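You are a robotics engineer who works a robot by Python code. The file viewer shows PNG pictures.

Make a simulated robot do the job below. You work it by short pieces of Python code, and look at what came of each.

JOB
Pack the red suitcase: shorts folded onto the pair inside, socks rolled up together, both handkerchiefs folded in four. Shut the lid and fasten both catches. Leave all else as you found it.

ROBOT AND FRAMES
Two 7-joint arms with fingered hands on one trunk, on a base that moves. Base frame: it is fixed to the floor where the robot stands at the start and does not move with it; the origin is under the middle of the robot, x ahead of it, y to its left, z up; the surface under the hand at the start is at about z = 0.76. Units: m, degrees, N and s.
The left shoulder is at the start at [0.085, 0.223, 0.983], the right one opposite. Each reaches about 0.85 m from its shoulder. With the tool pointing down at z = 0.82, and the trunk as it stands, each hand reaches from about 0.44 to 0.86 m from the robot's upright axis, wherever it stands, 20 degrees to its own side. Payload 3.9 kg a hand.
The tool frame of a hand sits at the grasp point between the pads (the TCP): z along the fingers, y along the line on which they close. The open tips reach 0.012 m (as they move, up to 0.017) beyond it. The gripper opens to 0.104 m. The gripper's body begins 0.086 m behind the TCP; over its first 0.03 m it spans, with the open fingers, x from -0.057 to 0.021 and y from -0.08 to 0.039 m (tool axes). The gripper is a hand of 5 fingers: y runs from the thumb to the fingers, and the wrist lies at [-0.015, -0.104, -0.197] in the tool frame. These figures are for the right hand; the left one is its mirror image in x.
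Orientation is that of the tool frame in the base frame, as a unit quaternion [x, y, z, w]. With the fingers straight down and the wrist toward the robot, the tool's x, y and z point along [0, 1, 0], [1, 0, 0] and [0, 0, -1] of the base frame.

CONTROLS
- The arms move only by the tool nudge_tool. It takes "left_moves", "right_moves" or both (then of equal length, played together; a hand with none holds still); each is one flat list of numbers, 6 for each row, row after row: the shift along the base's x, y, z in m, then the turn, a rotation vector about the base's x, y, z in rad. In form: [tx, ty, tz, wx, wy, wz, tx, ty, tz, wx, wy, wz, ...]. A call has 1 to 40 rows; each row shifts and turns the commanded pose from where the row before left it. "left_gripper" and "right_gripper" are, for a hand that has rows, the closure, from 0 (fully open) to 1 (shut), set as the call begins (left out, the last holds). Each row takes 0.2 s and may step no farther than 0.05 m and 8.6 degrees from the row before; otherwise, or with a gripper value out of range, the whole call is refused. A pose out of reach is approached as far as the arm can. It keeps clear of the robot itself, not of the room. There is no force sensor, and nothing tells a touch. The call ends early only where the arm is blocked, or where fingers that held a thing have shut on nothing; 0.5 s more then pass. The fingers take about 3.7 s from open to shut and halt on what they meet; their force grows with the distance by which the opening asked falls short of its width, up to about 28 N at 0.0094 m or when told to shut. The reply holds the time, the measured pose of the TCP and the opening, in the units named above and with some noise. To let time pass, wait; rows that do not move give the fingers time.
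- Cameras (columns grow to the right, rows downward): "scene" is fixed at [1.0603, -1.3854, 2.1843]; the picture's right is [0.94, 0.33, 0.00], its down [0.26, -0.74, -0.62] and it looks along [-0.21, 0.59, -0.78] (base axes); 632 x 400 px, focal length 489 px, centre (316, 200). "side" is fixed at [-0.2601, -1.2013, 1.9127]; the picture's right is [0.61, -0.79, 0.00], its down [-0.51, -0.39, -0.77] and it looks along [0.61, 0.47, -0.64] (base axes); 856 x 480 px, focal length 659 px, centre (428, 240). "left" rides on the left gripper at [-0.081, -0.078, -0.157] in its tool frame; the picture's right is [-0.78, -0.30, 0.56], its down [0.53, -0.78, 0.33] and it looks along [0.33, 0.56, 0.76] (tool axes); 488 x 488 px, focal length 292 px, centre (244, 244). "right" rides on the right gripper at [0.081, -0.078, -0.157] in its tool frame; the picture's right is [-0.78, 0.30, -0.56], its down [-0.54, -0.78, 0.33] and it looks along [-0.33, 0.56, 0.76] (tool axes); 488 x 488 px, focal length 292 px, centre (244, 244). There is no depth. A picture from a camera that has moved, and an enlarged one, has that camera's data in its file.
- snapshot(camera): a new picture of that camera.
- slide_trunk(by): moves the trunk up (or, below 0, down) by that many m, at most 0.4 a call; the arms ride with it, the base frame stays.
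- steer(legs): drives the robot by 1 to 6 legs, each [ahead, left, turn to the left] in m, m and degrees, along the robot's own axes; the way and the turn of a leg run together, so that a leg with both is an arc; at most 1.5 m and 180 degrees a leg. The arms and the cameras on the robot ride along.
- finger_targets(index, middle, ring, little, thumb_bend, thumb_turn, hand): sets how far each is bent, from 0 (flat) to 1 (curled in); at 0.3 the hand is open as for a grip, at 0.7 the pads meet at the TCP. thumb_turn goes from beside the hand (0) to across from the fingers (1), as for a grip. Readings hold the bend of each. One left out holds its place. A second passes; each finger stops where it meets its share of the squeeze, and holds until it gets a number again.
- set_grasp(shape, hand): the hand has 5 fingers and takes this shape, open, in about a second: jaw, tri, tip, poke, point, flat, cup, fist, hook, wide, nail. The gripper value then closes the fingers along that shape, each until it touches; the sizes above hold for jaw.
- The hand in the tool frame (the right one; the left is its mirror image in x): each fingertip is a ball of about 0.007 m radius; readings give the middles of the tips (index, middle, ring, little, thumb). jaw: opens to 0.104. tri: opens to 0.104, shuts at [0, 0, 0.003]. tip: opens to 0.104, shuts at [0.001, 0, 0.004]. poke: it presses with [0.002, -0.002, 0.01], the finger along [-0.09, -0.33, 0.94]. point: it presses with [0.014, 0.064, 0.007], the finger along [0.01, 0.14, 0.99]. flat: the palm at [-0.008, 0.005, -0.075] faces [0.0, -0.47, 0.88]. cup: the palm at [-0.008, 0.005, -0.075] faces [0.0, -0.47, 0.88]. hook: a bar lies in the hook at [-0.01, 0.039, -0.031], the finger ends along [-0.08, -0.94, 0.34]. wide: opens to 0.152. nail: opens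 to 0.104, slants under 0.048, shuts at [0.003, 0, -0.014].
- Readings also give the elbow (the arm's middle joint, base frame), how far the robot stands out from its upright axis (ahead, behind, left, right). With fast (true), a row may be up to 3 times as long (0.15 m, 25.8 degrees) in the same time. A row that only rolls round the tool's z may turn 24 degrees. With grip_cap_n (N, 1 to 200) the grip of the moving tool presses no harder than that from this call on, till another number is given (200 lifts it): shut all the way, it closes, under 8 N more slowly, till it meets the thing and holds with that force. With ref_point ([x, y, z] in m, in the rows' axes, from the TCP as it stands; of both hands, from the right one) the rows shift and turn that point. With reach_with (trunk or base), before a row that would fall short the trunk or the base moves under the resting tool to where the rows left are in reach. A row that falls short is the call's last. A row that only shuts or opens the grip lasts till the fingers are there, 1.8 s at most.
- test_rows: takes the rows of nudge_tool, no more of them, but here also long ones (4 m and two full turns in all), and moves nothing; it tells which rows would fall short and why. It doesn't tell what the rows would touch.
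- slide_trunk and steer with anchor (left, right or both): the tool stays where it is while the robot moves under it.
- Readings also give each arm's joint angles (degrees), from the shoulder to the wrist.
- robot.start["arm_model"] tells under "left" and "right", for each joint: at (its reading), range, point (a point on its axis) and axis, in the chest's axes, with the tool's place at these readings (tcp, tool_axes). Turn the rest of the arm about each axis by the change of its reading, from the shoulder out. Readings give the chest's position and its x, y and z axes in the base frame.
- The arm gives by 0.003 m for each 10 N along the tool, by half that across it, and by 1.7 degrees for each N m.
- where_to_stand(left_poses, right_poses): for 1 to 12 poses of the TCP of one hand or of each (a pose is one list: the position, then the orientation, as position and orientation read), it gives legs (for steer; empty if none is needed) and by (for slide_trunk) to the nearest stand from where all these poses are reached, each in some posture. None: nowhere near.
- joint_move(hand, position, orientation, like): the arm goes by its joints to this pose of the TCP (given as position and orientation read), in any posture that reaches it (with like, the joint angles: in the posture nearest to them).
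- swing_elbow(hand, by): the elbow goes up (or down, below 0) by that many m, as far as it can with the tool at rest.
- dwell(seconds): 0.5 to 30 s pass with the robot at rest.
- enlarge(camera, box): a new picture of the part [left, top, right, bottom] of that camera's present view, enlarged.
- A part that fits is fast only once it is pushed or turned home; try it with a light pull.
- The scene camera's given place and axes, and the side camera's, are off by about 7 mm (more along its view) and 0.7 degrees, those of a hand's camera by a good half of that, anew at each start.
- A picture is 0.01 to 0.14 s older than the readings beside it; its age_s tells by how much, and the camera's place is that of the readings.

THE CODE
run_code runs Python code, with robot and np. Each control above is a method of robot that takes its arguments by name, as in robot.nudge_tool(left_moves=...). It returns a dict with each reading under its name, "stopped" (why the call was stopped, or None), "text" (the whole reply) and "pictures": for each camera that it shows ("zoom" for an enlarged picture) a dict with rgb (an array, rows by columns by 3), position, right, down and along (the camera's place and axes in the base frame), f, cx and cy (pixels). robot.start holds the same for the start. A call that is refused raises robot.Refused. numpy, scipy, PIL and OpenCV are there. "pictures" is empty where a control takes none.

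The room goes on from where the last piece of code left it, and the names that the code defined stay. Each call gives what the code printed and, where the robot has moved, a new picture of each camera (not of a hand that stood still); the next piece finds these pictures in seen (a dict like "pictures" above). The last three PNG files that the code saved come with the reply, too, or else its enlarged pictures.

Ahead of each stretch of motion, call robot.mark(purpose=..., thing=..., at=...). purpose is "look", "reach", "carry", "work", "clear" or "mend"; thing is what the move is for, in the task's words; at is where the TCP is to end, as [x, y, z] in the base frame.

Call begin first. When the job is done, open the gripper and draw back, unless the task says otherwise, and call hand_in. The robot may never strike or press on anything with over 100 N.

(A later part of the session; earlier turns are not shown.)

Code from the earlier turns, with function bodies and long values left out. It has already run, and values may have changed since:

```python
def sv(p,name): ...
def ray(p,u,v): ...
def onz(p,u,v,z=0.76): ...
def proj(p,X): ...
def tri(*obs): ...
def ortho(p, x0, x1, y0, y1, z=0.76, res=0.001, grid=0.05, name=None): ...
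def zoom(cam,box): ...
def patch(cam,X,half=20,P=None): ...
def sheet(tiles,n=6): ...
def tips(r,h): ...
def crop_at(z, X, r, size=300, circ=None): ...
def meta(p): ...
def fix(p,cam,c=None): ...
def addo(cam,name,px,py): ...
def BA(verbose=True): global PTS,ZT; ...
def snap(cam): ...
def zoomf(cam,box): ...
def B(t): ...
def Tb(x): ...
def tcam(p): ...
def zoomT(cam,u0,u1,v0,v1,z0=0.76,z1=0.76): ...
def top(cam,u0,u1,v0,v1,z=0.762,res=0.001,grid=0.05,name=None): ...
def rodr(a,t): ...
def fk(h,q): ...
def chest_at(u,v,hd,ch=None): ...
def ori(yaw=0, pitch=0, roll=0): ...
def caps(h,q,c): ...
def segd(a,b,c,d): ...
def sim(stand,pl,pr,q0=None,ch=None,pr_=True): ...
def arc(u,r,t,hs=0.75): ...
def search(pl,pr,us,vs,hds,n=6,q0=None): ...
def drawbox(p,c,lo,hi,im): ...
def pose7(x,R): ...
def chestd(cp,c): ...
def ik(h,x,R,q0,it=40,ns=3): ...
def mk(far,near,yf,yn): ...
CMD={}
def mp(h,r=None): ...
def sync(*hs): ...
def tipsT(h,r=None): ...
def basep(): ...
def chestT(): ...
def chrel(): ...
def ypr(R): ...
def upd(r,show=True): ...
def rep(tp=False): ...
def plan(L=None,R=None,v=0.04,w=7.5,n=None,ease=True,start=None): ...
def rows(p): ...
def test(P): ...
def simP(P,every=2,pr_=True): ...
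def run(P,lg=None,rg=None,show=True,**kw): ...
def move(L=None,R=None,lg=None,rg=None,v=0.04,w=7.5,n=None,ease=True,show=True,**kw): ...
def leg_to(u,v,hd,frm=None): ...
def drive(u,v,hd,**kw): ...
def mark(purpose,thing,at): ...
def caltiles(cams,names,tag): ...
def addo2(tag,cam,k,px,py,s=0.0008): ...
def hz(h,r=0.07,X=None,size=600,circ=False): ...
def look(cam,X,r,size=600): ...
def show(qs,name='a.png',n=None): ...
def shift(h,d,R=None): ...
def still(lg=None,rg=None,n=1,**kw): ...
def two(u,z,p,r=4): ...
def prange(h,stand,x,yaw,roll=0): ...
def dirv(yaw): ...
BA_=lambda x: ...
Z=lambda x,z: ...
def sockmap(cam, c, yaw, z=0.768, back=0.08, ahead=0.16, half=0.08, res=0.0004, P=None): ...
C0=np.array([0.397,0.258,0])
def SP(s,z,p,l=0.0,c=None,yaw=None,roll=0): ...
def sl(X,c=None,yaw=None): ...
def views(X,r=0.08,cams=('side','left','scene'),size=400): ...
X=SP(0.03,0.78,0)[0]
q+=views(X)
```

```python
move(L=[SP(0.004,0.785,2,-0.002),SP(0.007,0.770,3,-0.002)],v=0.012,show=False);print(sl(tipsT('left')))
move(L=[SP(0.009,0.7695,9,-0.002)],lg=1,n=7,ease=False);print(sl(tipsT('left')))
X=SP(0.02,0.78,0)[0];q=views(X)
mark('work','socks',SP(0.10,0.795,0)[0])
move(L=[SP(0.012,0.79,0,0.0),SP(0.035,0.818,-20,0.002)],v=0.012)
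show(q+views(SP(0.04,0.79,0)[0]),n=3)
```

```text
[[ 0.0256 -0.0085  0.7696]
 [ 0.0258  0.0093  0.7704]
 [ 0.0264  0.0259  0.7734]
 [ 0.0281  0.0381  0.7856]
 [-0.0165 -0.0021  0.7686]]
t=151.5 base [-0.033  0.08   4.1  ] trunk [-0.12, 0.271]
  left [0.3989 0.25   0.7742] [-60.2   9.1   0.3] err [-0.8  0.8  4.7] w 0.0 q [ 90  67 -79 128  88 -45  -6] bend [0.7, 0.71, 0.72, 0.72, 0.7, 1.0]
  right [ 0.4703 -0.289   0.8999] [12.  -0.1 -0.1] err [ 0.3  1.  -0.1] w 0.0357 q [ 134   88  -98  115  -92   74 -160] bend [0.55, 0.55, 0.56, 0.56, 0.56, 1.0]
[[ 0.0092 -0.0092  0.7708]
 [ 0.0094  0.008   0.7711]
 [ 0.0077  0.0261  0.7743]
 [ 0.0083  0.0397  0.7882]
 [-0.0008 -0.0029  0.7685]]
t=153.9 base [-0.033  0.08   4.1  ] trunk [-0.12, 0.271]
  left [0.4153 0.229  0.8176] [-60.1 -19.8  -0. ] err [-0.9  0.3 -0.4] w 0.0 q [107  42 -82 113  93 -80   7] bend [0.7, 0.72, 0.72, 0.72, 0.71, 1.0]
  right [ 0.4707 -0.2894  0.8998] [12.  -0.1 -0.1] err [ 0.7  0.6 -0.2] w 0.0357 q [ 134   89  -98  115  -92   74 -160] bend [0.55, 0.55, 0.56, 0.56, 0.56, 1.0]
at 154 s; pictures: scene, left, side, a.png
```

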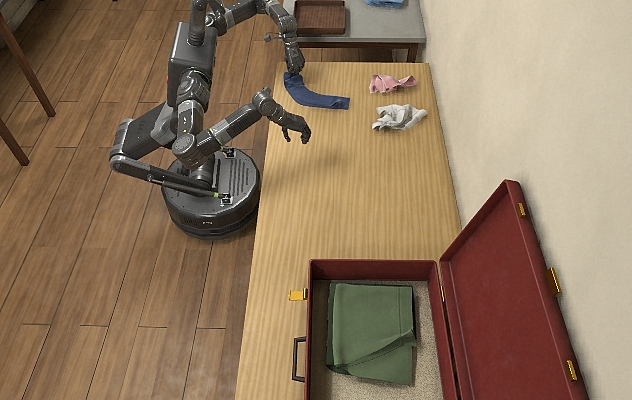

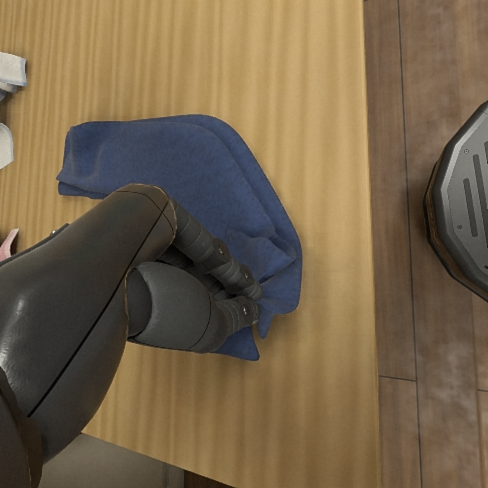

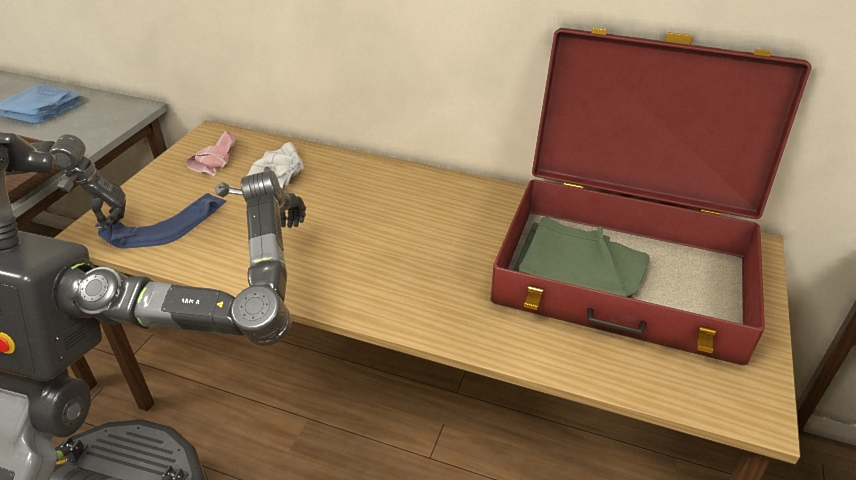

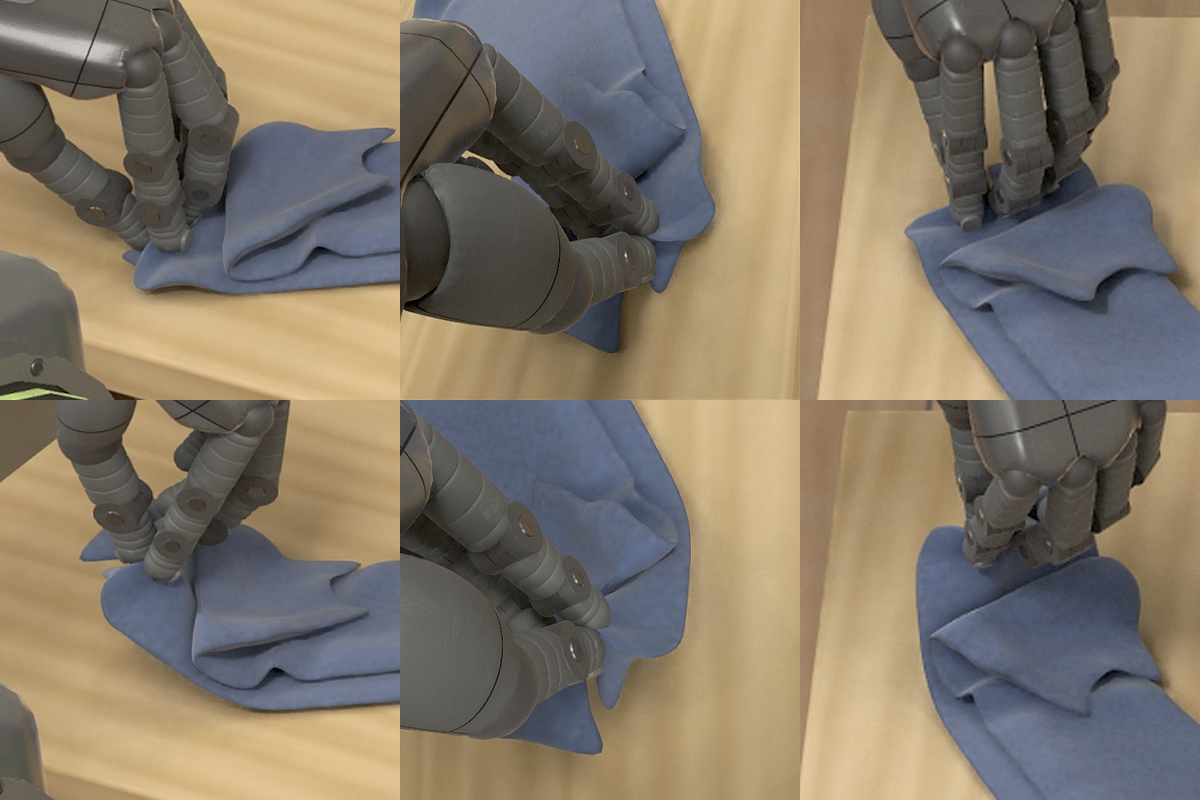

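```python
move(L=[SP(0.068,0.83,-35,0.004),SP(0.10,0.818,-48,0.005),SP(0.122,0.80,-56,0.005)],v=0.012)
X=SP(0.10,0.785,0)[0];show(views(X),n=3)
```

```text
t=159.5 base [-0.033  0.08   4.1  ] trunk [-0.12, 0.271]
  left [0.4618 0.1552 0.7993] [-60.  -56.2  -0.1] err [-0.6  0.4 -0.7] w 0.0 q [ 110    3  -95   69   96 -106    2] bend [0.71, 0.71, 0.72, 0.72, 0.73, 1.0]
  right [ 0.4707 -0.2895  0.8998] [12.  -0.1 -0.1] err [ 0.7  0.5 -0.2] w 0.0357 q [ 134   88  -98  115  -93   74 -160] bend [0.55, 0.55, 0.56, 0.56, 0.56, 1.0]
at 160 s; pictures: scene, left, side, a.png
```

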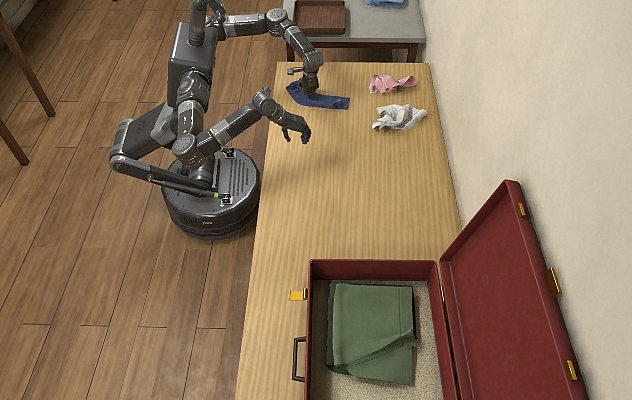

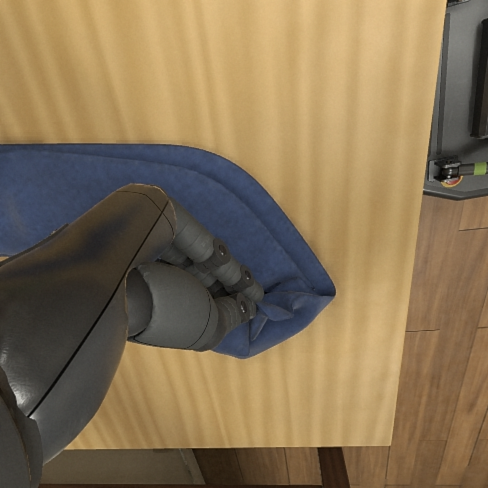

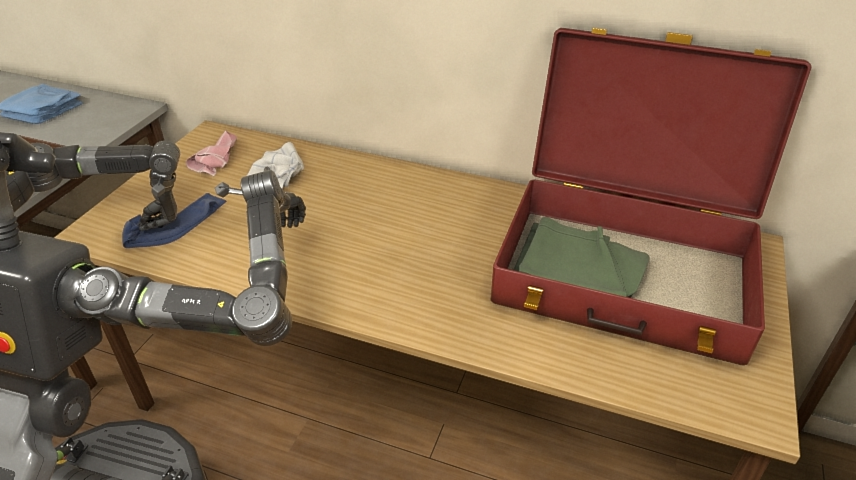

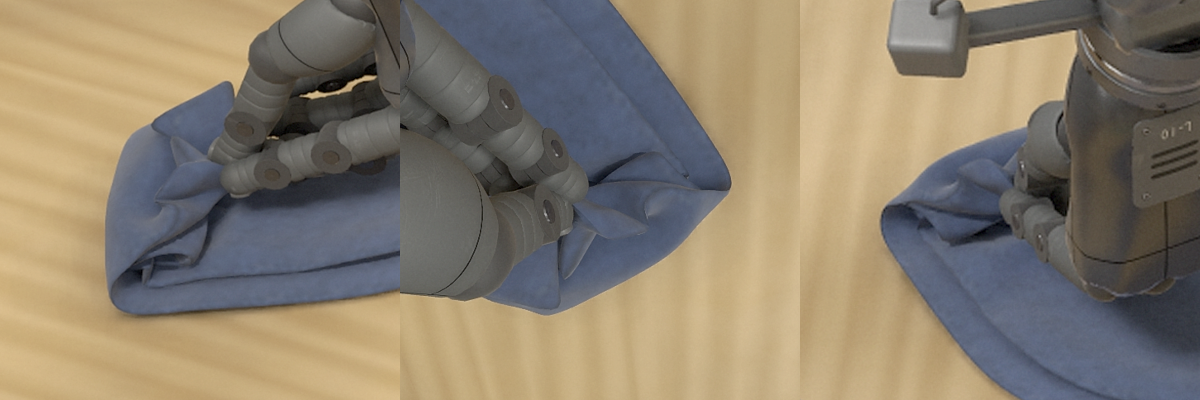

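```python
move(L=[SP(0.128,0.792,-54,0.005)],v=0.006,show=False)
move(L=[SP(0.137,0.797,-54,0.005),SP(0.155,0.81,-50,0.005)],lg=0.8,n=6);
X=SP(0.11,0.785,0)[0];show(views(X),n=3);show([sockmap(c,C0,-60,z=0.775,back=-0.02,ahead=0.24) for c in('left','side','scene')],'b.png')
```

```text
t=162.8 base [-0.033  0.08   4.1  ] trunk [-0.12, 0.271]
  left [0.4781 0.1264 0.8098] [-59.9 -49.8  -0. ] err [-0.7  0.1 -0.2] w 0.0222 q [ 111    1  -93   66   97 -102    0] bend [0.62, 0.62, 0.62, 0.62, 0.62, 1.0]
  right [ 0.4708 -0.2897  0.8997] [12.  -0.1 -0.1] err [ 0.8  0.3 -0.3] w 0.0357 q [ 134   88  -98  115  -92   74 -160] bend [0.55, 0.55, 0.56, 0.56, 0.56, 1.0]
at 163 s; pictures: scene, left, side, a.png, b.png
```

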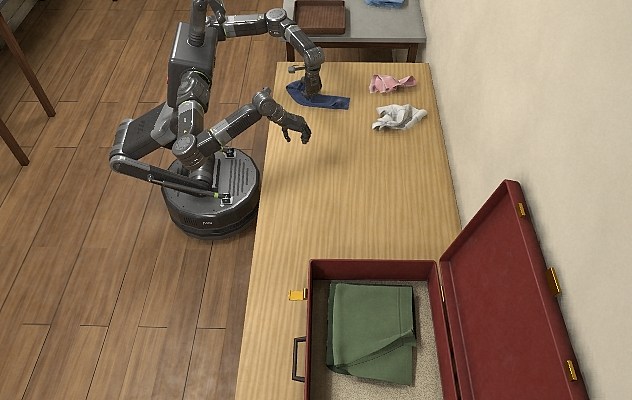

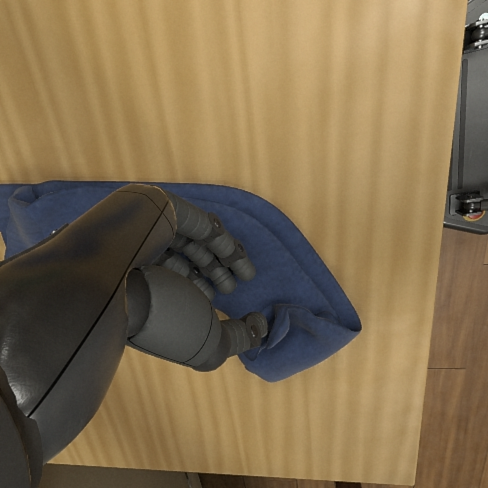

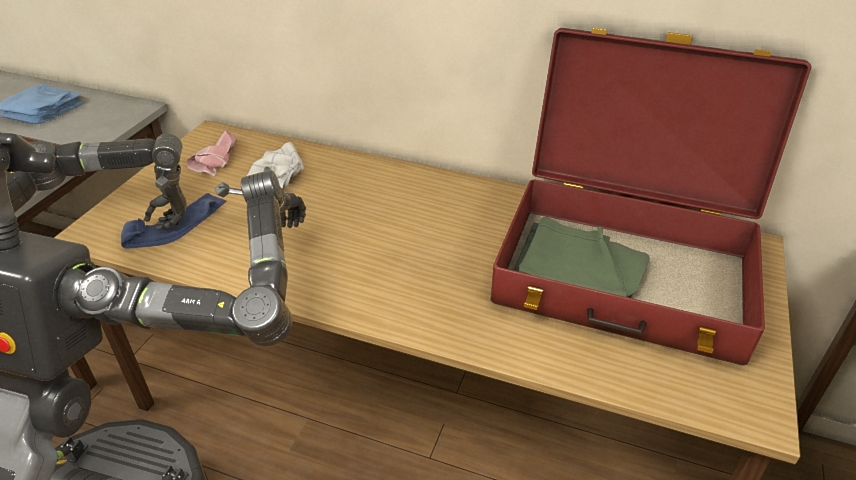

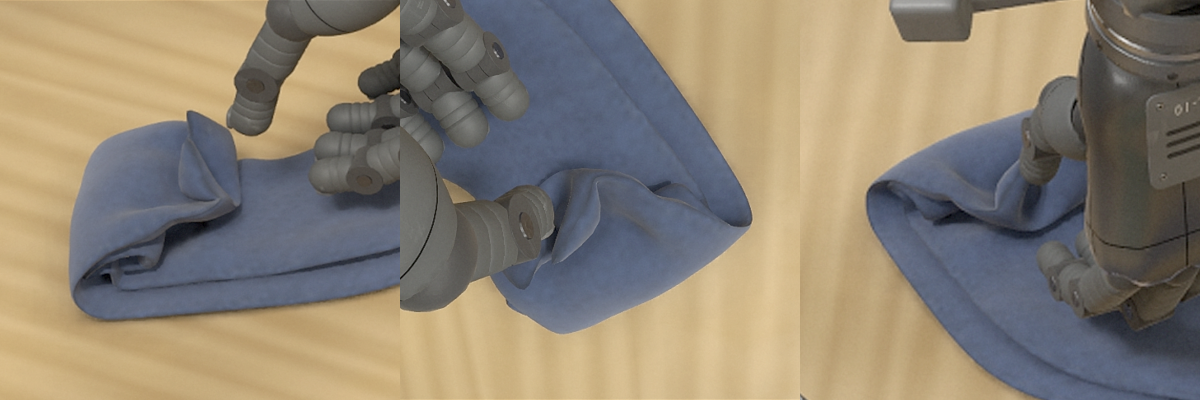

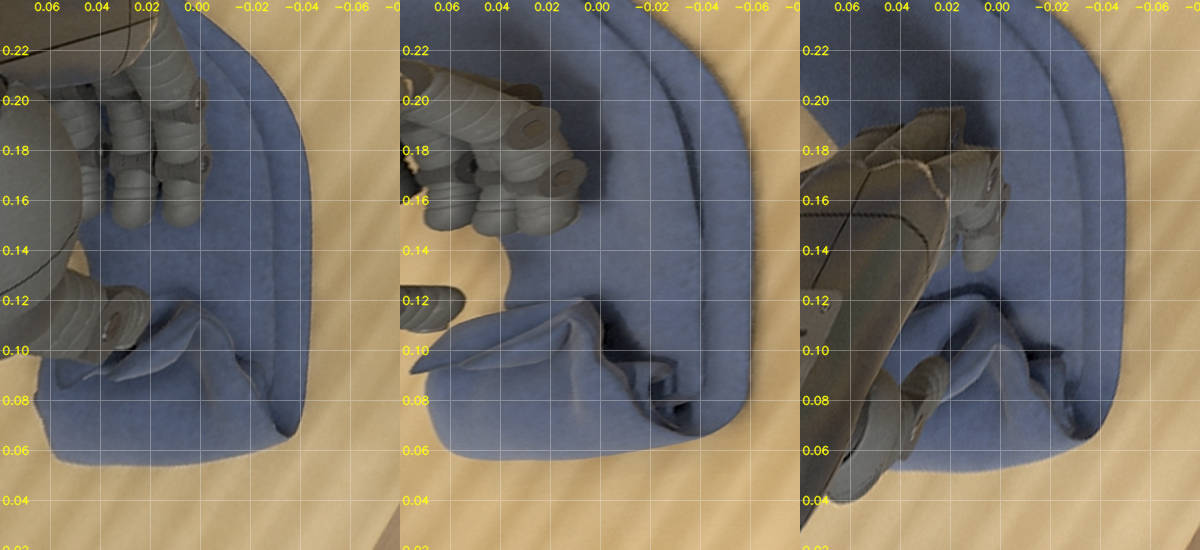

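```python
mark('reach','socks',SP(0.078,0.776,0)[0])
P=plan(L=[SP(0.14,0.835,-35,0.004),SP(0.085,0.83,10,0.003),SP(0.068,0.805,28,0.002),SP(0.070,0.7875,30,0.002)],v=0.025)
r=test(P);simP(P,every=4)
run(P,lg=0.47);print(sl(tipsT('left')))
X=SP(0.08,0.785,0)[0];q=views(X)
move(L=[SP(0.078,0.7755,30,0.002)],lg=1,n=10,ease=False);print(sl(tipsT('left')))
show(q+views(X),n=3)
```

```text
every row is in reach
left fingertips at the last pose, as now bent (base frame): [[0.362, 0.303, 0.793], [0.374, 0.316, 0.793], [0.384, 0.33, 0.796], [0.391, 0.344, 0.808], [0.343, 0.329, 0.776]]
0 L [112   4 -93  69  98 -99   1] 0.000 R [ 134   88  -98  115  -92   74 -160] 0.000 arms 0.225 cam-cam chest 0.209 elz 1.03 1.00
1 L [111  28 -85  99  94 -79   8] 0.000 R [ 134   88  -98  115  -92   74 -160] 0.000 arms 0.310 cam-cam chest 0.220 elz 1.02 1.00
2 L [ 99  52 -78 120  87 -52   4] 0.000 R [ 134   88  -98  115  -92   74 -160] 0.000 arms 0.330 upper-upper chest 0.181 elz 0.97 1.00
3 L [ 80  65 -78 124  90 -21 -16] 0.000 R [ 134   88  -98  115  -92   74 -160] 0.000 arms 0.330 upper-upper chest 0.184 elz 0.93 1.00
t=165.8 base [-0.033  0.08   4.1  ] trunk [-0.12, 0.271]
  left [0.4326 0.1998 0.789 ] [-60.2  30.4   0.2] err [-1.1  1.4  1.5] w 0.0528 q [ 77  65 -74 125  89 -22 -15] bend [0.49, 0.49, 0.49, 0.49, 0.51, 1.0]
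  right [ 0.4706 -0.2891  0.9002] [12. -0.  0.] err [0.6 0.9 0.2] w 0.0357 q [ 134   88  -98  115  -92   74 -160] bend [0.55, 0.55, 0.56, 0.56, 0.56, 1.0]
[[ 0.1005 -0.0045  0.803 ]
 [ 0.1009  0.0127  0.8035]
 [ 0.0979  0.0296  0.8067]
 [ 0.094   0.045   0.818 ]
 [ 0.0412  0.0019  0.7698]]
t=168.3 base [-0.033  0.08   4.1  ] trunk [-0.12, 0.271]
  left [0.4371 0.1919 0.7793] [-60.2  30.4   0.4] err [-0.6  0.5  3.8] w 0.0 q [ 76  63 -75 124  86 -22 -13] bend [0.66, 0.68, 0.71, 0.72, 0.69, 1.0]
  right [ 0.4705 -0.2895  0.8996] [12.  -0.1 -0.1] err [ 0.5  0.5 -0.4] w 0.0357 q [ 134   88  -98  115  -93   74 -160] bend [0.55, 0.55, 0.56, 0.56, 0.56, 1.0]
[[ 0.0867 -0.004   0.7781]
 [ 0.0864  0.0128  0.7787]
 [ 0.0788  0.0284  0.779 ]
 [ 0.0734  0.0442  0.7905]
 [ 0.0672  0.0013  0.7679]]
at 168 s; pictures: scene, left, side, a.png
```

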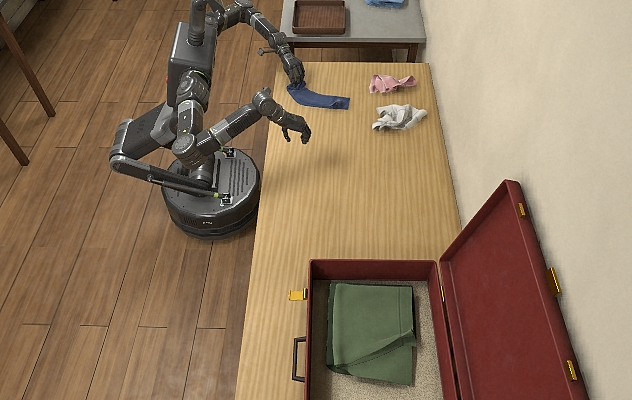

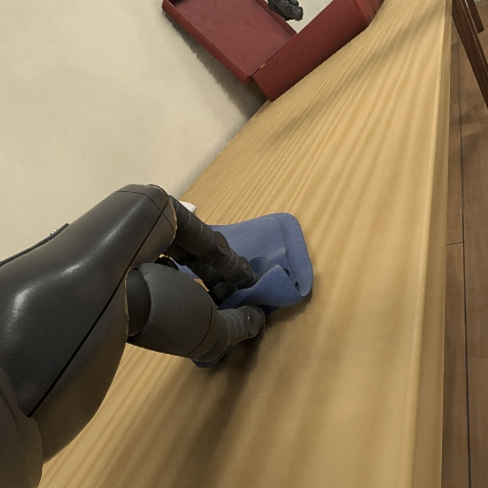

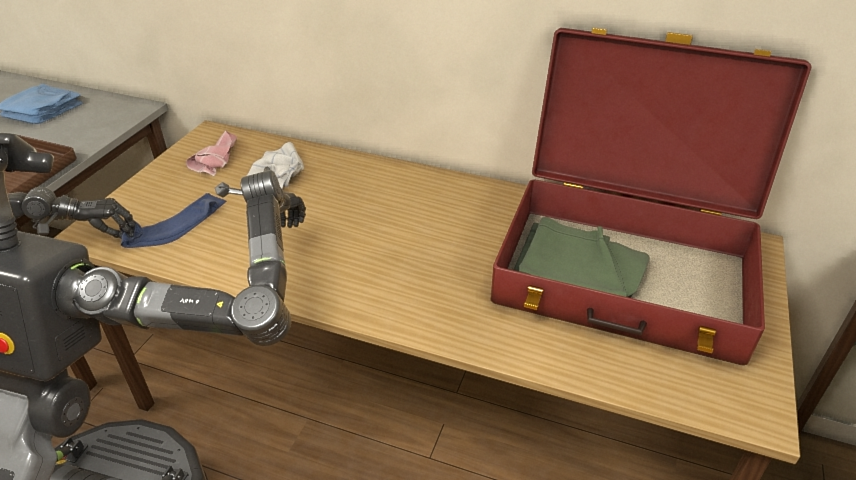

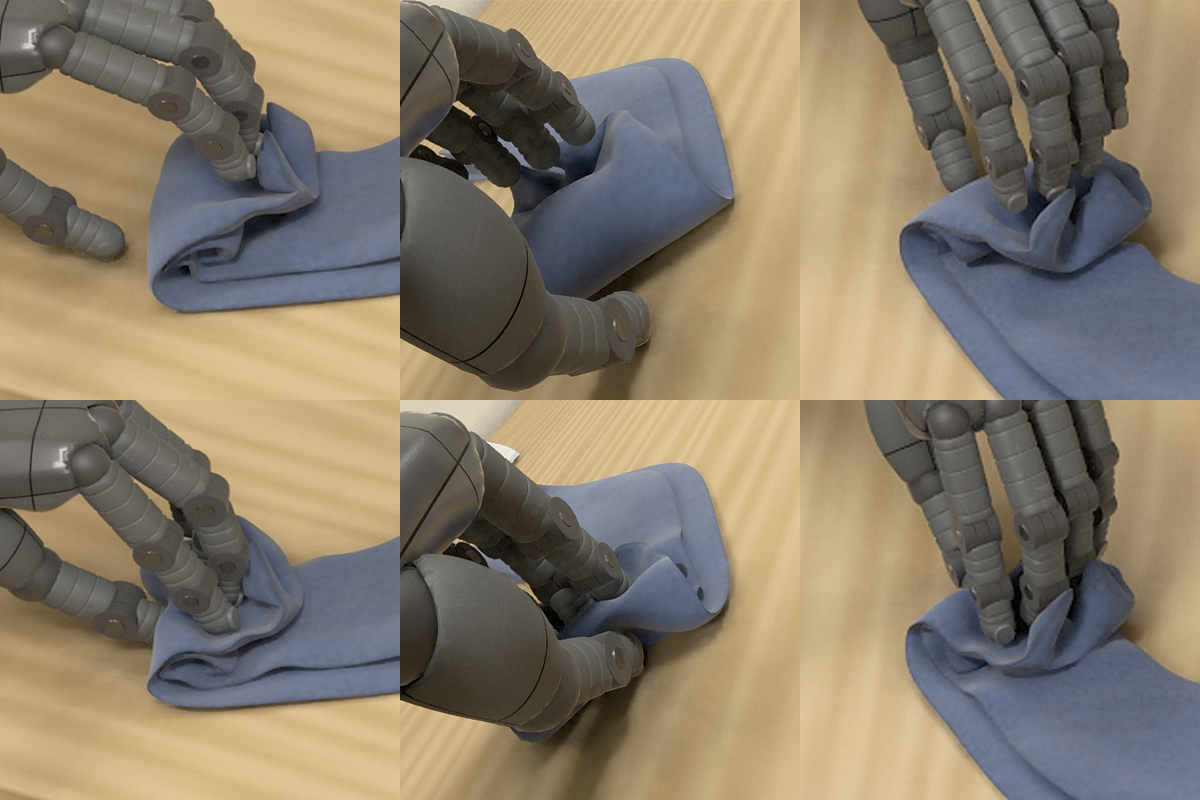

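```python
def SPy(s,z,p,l,yaw): return (SP(s,z,p,l)[0],ori(yaw,p))
mark('work','socks',SP(0.16,0.795,0)[0])
P=plan(L=[SPy(0.084,0.797,12,0.002,-59),SPy(0.112,0.817,-18,0.003,-52)],v=0.012)
P2=plan(L=[SPy(0.142,0.813,-42,0.006,-43),SPy(0.160,0.798,-56,0.012,-37)],v=0.012,start={'left':P['left'][-1]})
r=test({'left':P['left']+P2['left'][1:]})
if r['text'].startswith('every'):
    run(P,show=False);X=SP(0.12,0.79,0)[0];q=views(X)
    run(P2);X=SP(0.14,0.79,0)[0];show(q+views(X),n=3)
```

```text
every row is in reach
left fingertips at the last pose, as now bent (base frame): [[0.425, 0.261, 0.789], [0.429, 0.277, 0.789], [0.435, 0.292, 0.797], [0.451, 0.303, 0.803], [0.416, 0.27, 0.806]]
t=172.5 base [-0.033  0.08   4.1  ] trunk [-0.12, 0.271]
  left [0.487  0.1261 0.7977] [-36.7 -55.8   0.4] err [-0.4  0.7 -0.3] w 0.0 q [ 107   -3  -91   50   96 -108   13] bend [0.67, 0.7, 0.71, 0.72, 0.69, 1.0]
  right [ 0.4707 -0.2893  0.9   ] [12. -0.  0.] err [0.7 0.7 0. ] w 0.0357 q [ 134   88  -98  115  -93   74 -160] bend [0.55, 0.55, 0.56, 0.56, 0.56, 1.0]
at 173 s; pictures: scene, left, side, a.png
```

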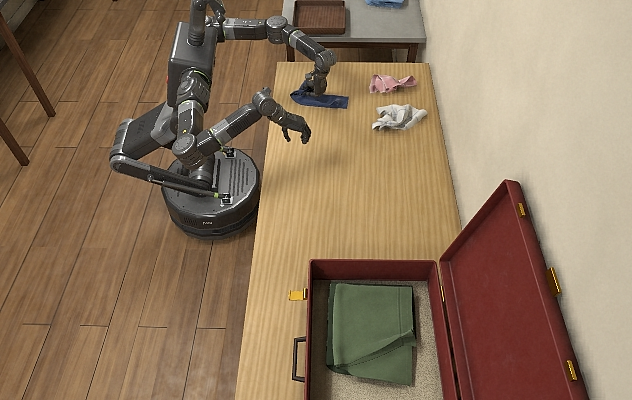

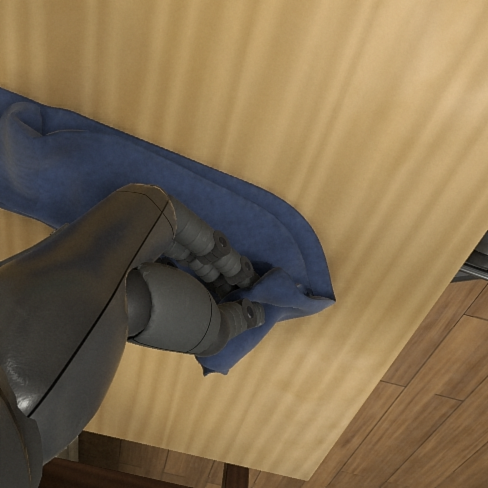

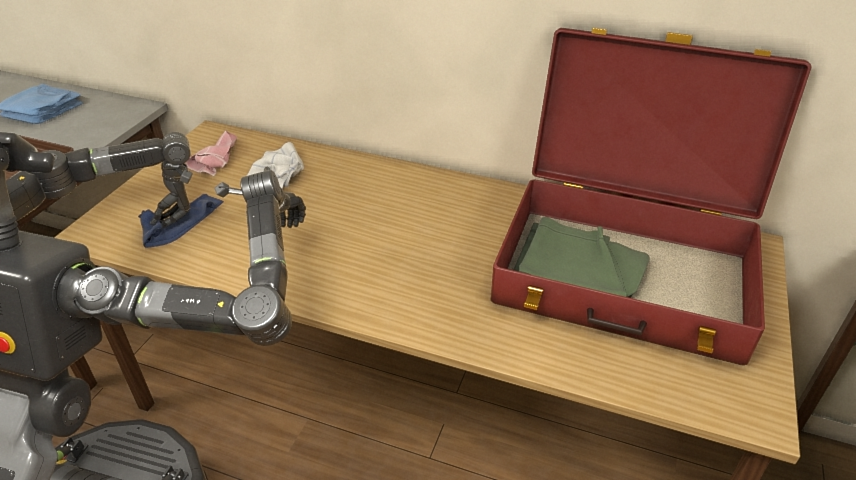

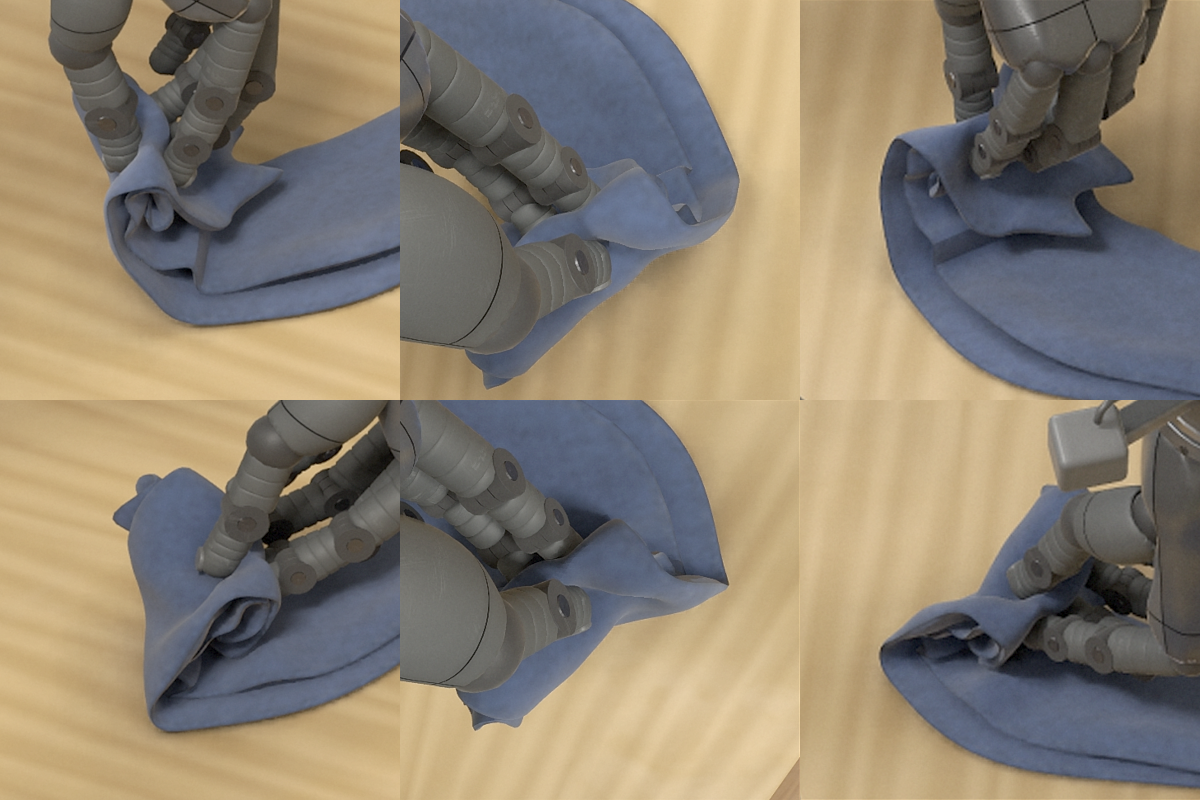

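```python
def rel(h,d,z,p,yaw=None,l=0):
    y=ypr(CMD[h][1])[0] if yaw is None else yaw
    return (Z(CMD[h][0]+d*dirv(y)+l*dirv(y+90),z),ori(y,p))
move(L=[rel('left',0.004,0.793,-55)],v=0.006,show=False)
P=plan(L=[rel('left',0.008,0.798,-55),rel('left',0.026,0.812,-48),rel('left',0.03,0.83,-38)],n=8);test(P);run(P,lg=0.74)
X=SP(0.15,0.785,0)[0];show(views(X),n=3)
C1=SP(0.15,0,0,0.01)[0];show([sockmap(c,C1,-35,z=0.775,back=0.07,ahead=0.17) for c in('left','side','scene')],'b.png')
```

```text
every row is in reach
left fingertips at the last pose, as now bent (base frame): [[0.458, 0.248, 0.822], [0.462, 0.264, 0.822], [0.467, 0.281, 0.829], [0.481, 0.293, 0.838], [0.448, 0.258, 0.833]]
t=175.6 base [-0.033  0.08   4.1  ] trunk [-0.12, 0.271]
  left [0.5141 0.1059 0.83  ] [-37.3 -37.8  -0.1] err [-0.4  0.9  0. ] w 0.0276 q [112   3 -88  62  95 -96  18] bend [0.59, 0.59, 0.6, 0.6, 0.59, 1.0]
  right [ 0.4707 -0.2895  0.8997] [12.  -0.1 -0.1] err [ 0.7  0.5 -0.3] w 0.0357 q [ 134   89  -98  115  -92   74 -160] bend [0.55, 0.55, 0.56, 0.56, 0.56, 1.0]
at 176 s; pictures: scene, left, side, a.png, b.png
```

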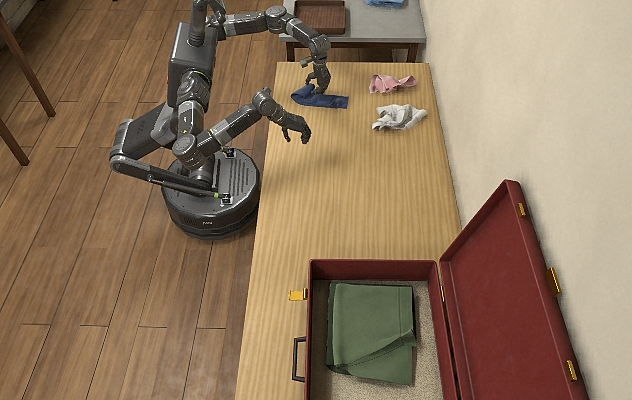

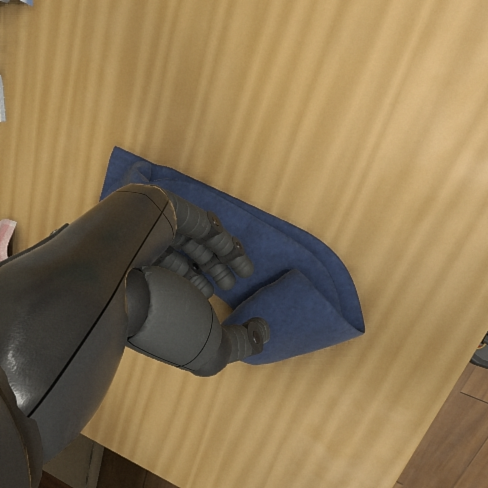

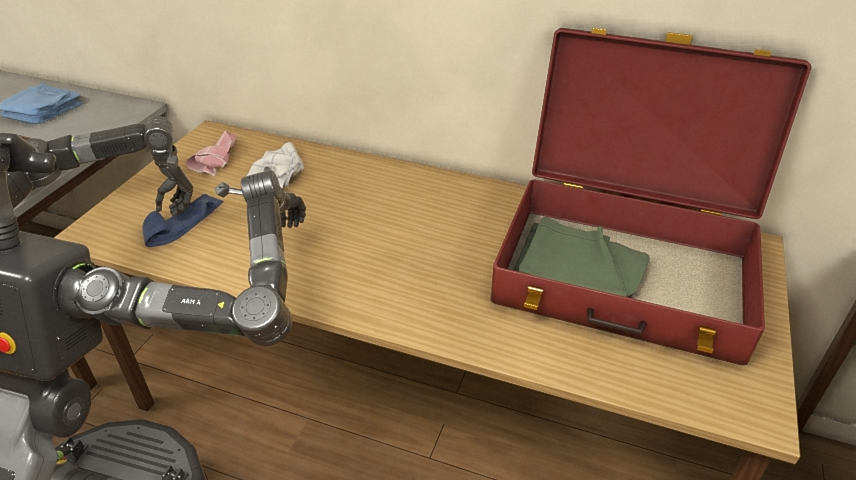

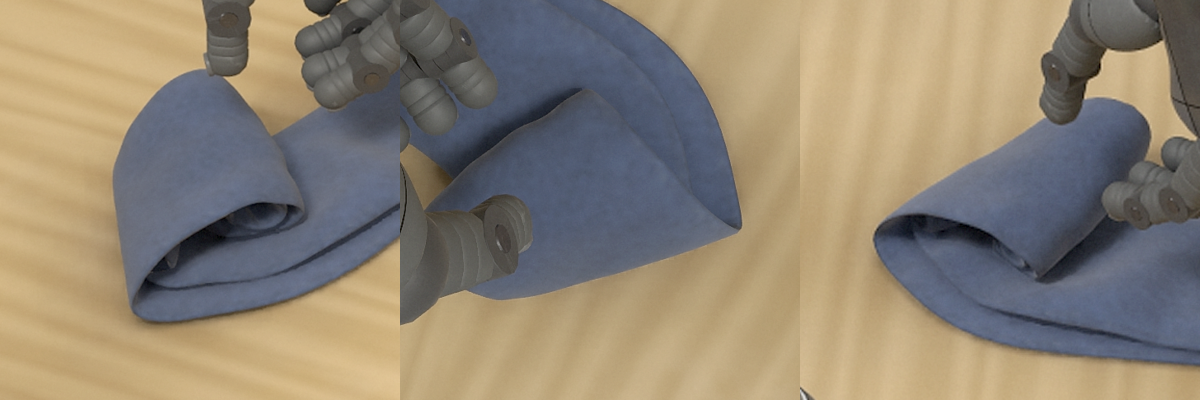

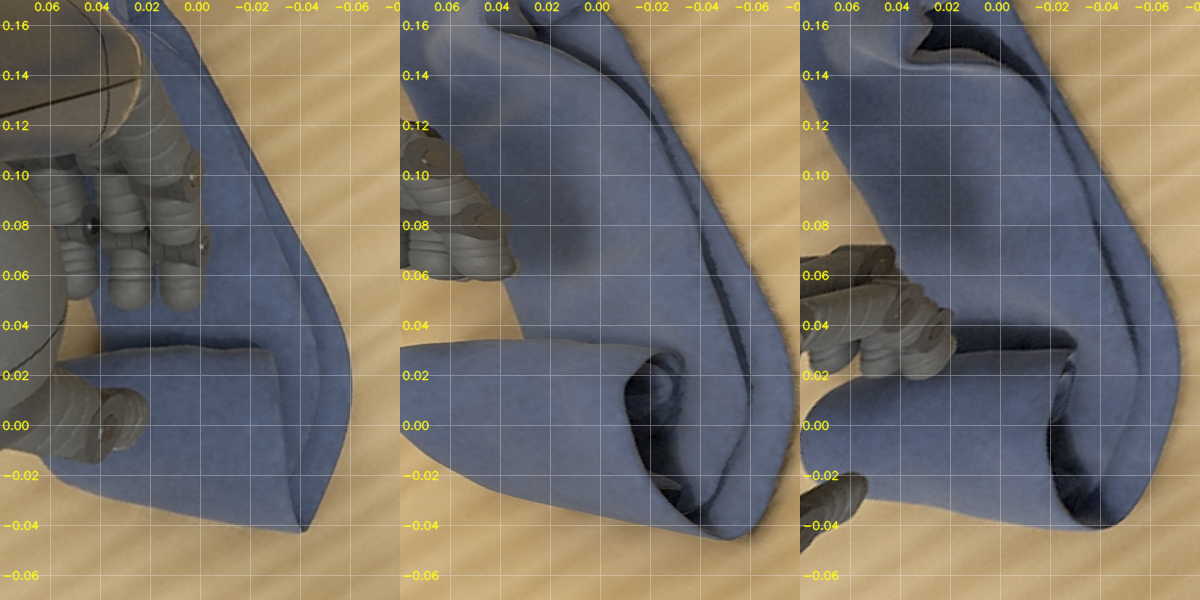

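```python
print(C1)
for st in [(0.06,0.02,15),(0.08,0.0,25),(0.10,-0.05,35),(0.08,-0.08,20),(0.10,-0.1,30),(0.10,0.0,5),(0.12,-0.1,15)]:
    print(st,prange('left',st,[0.46,0.145,0.78],-35),prange('left',st,[0.555,0.10,0.795],-10),prange('left',st,[0.63,0.085,0.80],-7),prange('left',st,[0.70,0.075,0.80],-7))
top('scene',0.38,0.78,-0.06,0.26,z=0.766,res=0.0006,grid=0.02,name='a.png')
```

```text
[0.4807 0.1331 0.    ]
(0.06, 0.02, 15) [-80, 90] [-60, 90] [-40, 90] [-20, 90]
(0.08, 0.0, 25) [-80, 90] [-50, 90] [-30, 90] [-10, 90]
(0.1, -0.05, 35) [-70, 90] [-40, 90] [-20, 90] [-10, 90]
(0.08, -0.08, 20) [-90, 90] [-70, 90] [-40, 90] [-30, 90]
(0.1, -0.1, 30) [-80, 90] [-60, 90] [-40, 90] [-20, 90]
(0.1, 0.0, 5) None [-80, 20] [-60, 90] [-40, 90]
(0.12, -0.1, 15) [-90, 0] [-80, 20] [-60, 90] [-40, 90]
at 176 s; pictures: a.png
```

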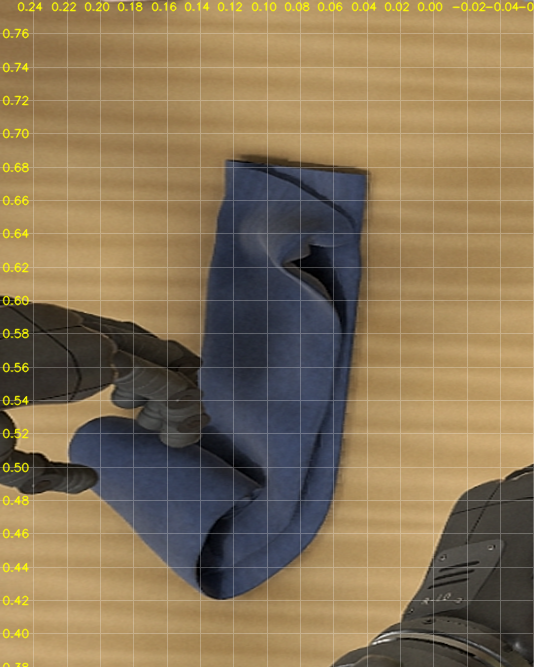

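```python
st=(0.06,-0.03,12)
print(prange('left',st,[0.46,0.15,0.78],-35),prange('left',st,[0.555,0.11,0.795],-10),prange('left',st,[0.63,0.09,0.80],-7))
C0=C1.copy();YW=-35
mark('reach','socks',SP(-0.01,0.776,0)[0])
drive(*st)
print(sl(mp('left')[0]))
x0=sl(mp('left')[0])
P=plan(L=[SP(0.03,0.845,-5,0.01),SP(-0.018,0.83,20,0.008),SP(-0.026,0.805,28,0.008),SP(-0.024,0.7875,30,0.008)],v=0.03)
r=test(P);simP(P,every=4)
if r['text'].startswith('every'):
    run(P,lg=0.45);print(sl(tipsT('left')))
    X=SP(0.0,0.785,0)[0];q=views(X);show(q)
```

```text
[-90, 20] [-70, 90] [-50, 90]
t=177.6 base [ 0.062 -0.035 12.   ] trunk [-0.119, 0.272]
  left [0.5993 0.0681 0.8299] [-29.5 -37.9  -0.3] err [0. 0. 0.] w 0.0276 q [112   3 -88  62  95 -96  18] bend [0.59, 0.59, 0.6, 0.6, 0.59, 1.0]
  right [ 0.6098 -0.3294  0.9   ] [19.8 -0.1 -0.1] err [0. 0. 0.] w 0.0357 q [ 134   89  -98  115  -92   74 -160] bend [0.55, 0.55, 0.56, 0.56, 0.56, 1.0]
[0.1345 0.0148 0.8299]
every row is in reach
left fingertips at the last pose, as now bent (base frame): [[0.415, 0.274, 0.795], [0.42, 0.291, 0.795], [0.424, 0.307, 0.798], [0.424, 0.323, 0.81], [0.381, 0.291, 0.774]]
0 L [111  25 -84  98  89 -83  29] 0.000 R [ 134   89  -98  115  -92   74 -160] 0.000 arms 0.271 cam-cam chest 0.230 elz 1.02 1.00
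1 L [103  54 -79 132  70 -60  37] 0.000 R [ 134   89  -98  115  -92   74 -160] 0.000 arms 0.314 cam-upper chest 0.141 elz 0.98 1.00
2 L [ 76  71 -79 142  24 -30  52] 0.000 R [ 134   89  -98  115  -92   74 -160] 0.000 arms 0.330 upper-upper chest 0.119 elz 0.93 1.00
t=180.2 base [ 0.062 -0.035 12.   ] trunk [-0.119, 0.272]
  left [0.4637 0.1534 0.789 ] [-35.1  30.2   0. ] err [-1.9 -0.   1.5] w 0.0549 q [ 74  71 -76 142  25 -31  51] bend [0.48, 0.48, 0.48, 0.48, 0.5, 1.0]
  right [ 0.6095 -0.3291  0.9001] [19.8 -0.   0. ] err [-0.2  0.3  0.1] w 0.0357 q [ 134   88  -98  115  -92   74 -160] bend [0.55, 0.55, 0.56, 0.56, 0.56, 1.0]
[[ 0.0072  0.0007  0.8032]
 [ 0.0076  0.0169  0.8033]
 [ 0.0052  0.0351  0.8068]
 [ 0.0017  0.0505  0.8186]
 [-0.0543  0.0066  0.7684]]
at 180 s; pictures: scene, right, left, side, a.png
```

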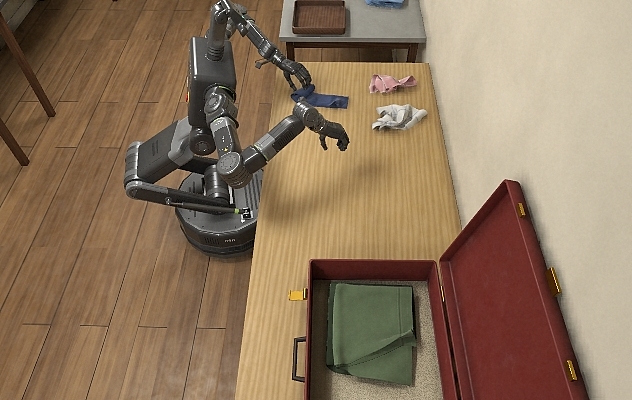

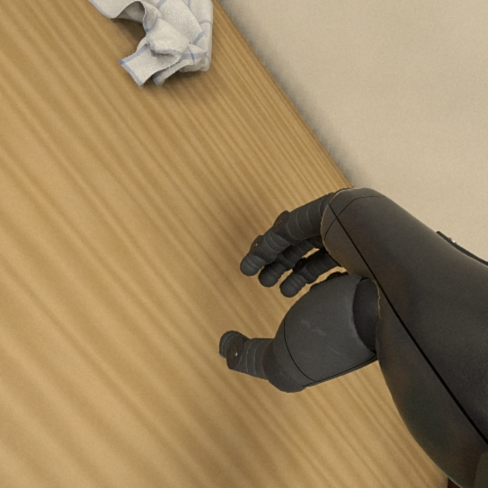

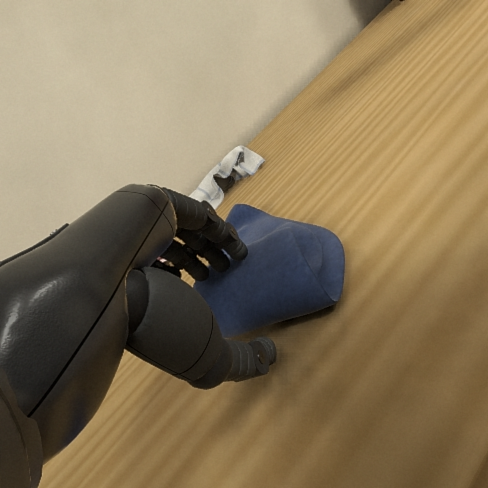

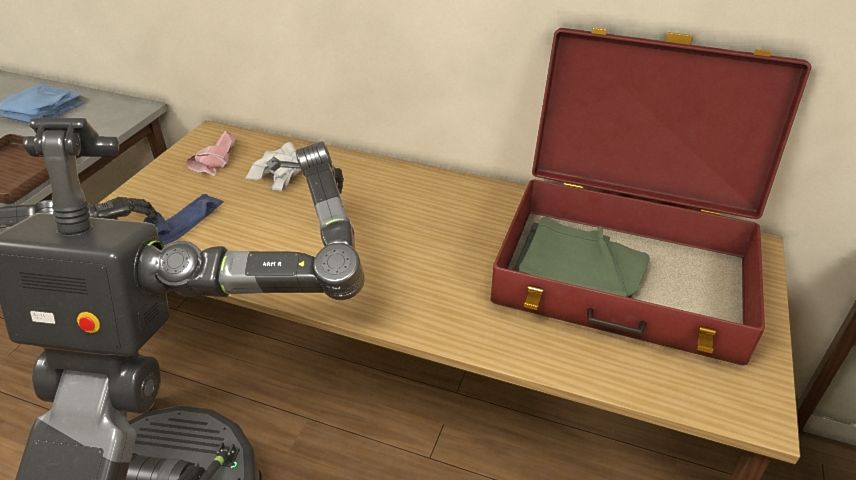

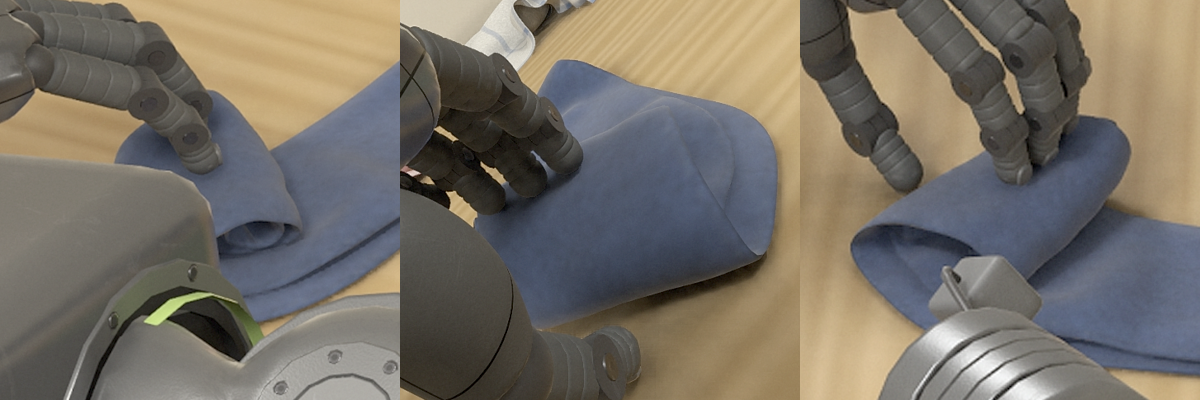

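```python
move(L=[SP(-0.004,0.7765,30,0.008)],lg=1,n=10,ease=False);print(sl(tipsT('left')))
X=SP(0.0,0.785,0)[0];q=views(X)
mark('work','socks',[0.55,0.10,0.80])
x=CMD['left'][0];print(x)
P=plan(L=[(Z(x+0.005*dirv(-35),0.796),ori(-33,12)),(Z(x+0.03*dirv(-35),0.814),ori(-25,-18))],v=0.012)
r=test(P)
if r['text'].startswith('every'):
    run(P);show(q+views(SP(0.03,0.79,0)[0]),n=3)
```

```text
t=182.8 base [ 0.062 -0.035 12.   ] trunk [-0.119, 0.272]
  left [0.4809 0.1416 0.7811] [-35.4  30.6   0.4] err [-1.  -0.3  4.6] w 0.0 q [ 73  66 -76 140  23 -33  52] bend [0.68, 0.7, 0.71, 0.72, 0.66, 1.0]
  right [ 0.6096 -0.3293  0.8997] [19.8 -0.   0. ] err [-0.2  0.1 -0.3] w 0.0357 q [ 134   88  -98  115  -92   74 -160] bend [0.55, 0.55, 0.56, 0.56, 0.56, 1.0]
[[ 0.0015  0.0006  0.7793]
 [ 0.0014  0.0198  0.7799]
 [-0.003   0.0351  0.7806]
 [-0.0098  0.0503  0.7924]
 [-0.0155  0.0064  0.7715]]
[0.482  0.1419 0.7765]
every row is in reach
left fingertips at the last pose, as now bent (base frame): [[0.448, 0.265, 0.808], [0.45, 0.285, 0.809], [0.45, 0.299, 0.814], [0.457, 0.313, 0.825], [0.432, 0.272, 0.815]]
t=185.0 base [ 0.062 -0.035 12.   ] trunk [-0.119, 0.272]
  left [0.5061 0.1248 0.8144] [-25.1 -17.8  -0.1] err [-0.5  0.1  0.4] w 0.0 q [107  34 -83 113  82 -83  43] bend [0.69, 0.71, 0.72, 0.72, 0.67, 1.0]
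  right [ 0.61   -0.3294  0.8999] [19.8 -0.1 -0.1] err [ 0.2  0.  -0.1] w 0.0357 q [ 134   89  -97  115  -92   74 -160] bend [0.55, 0.55, 0.56, 0.56, 0.56, 1.0]
at 185 s; pictures: scene, left, side, a.png
```

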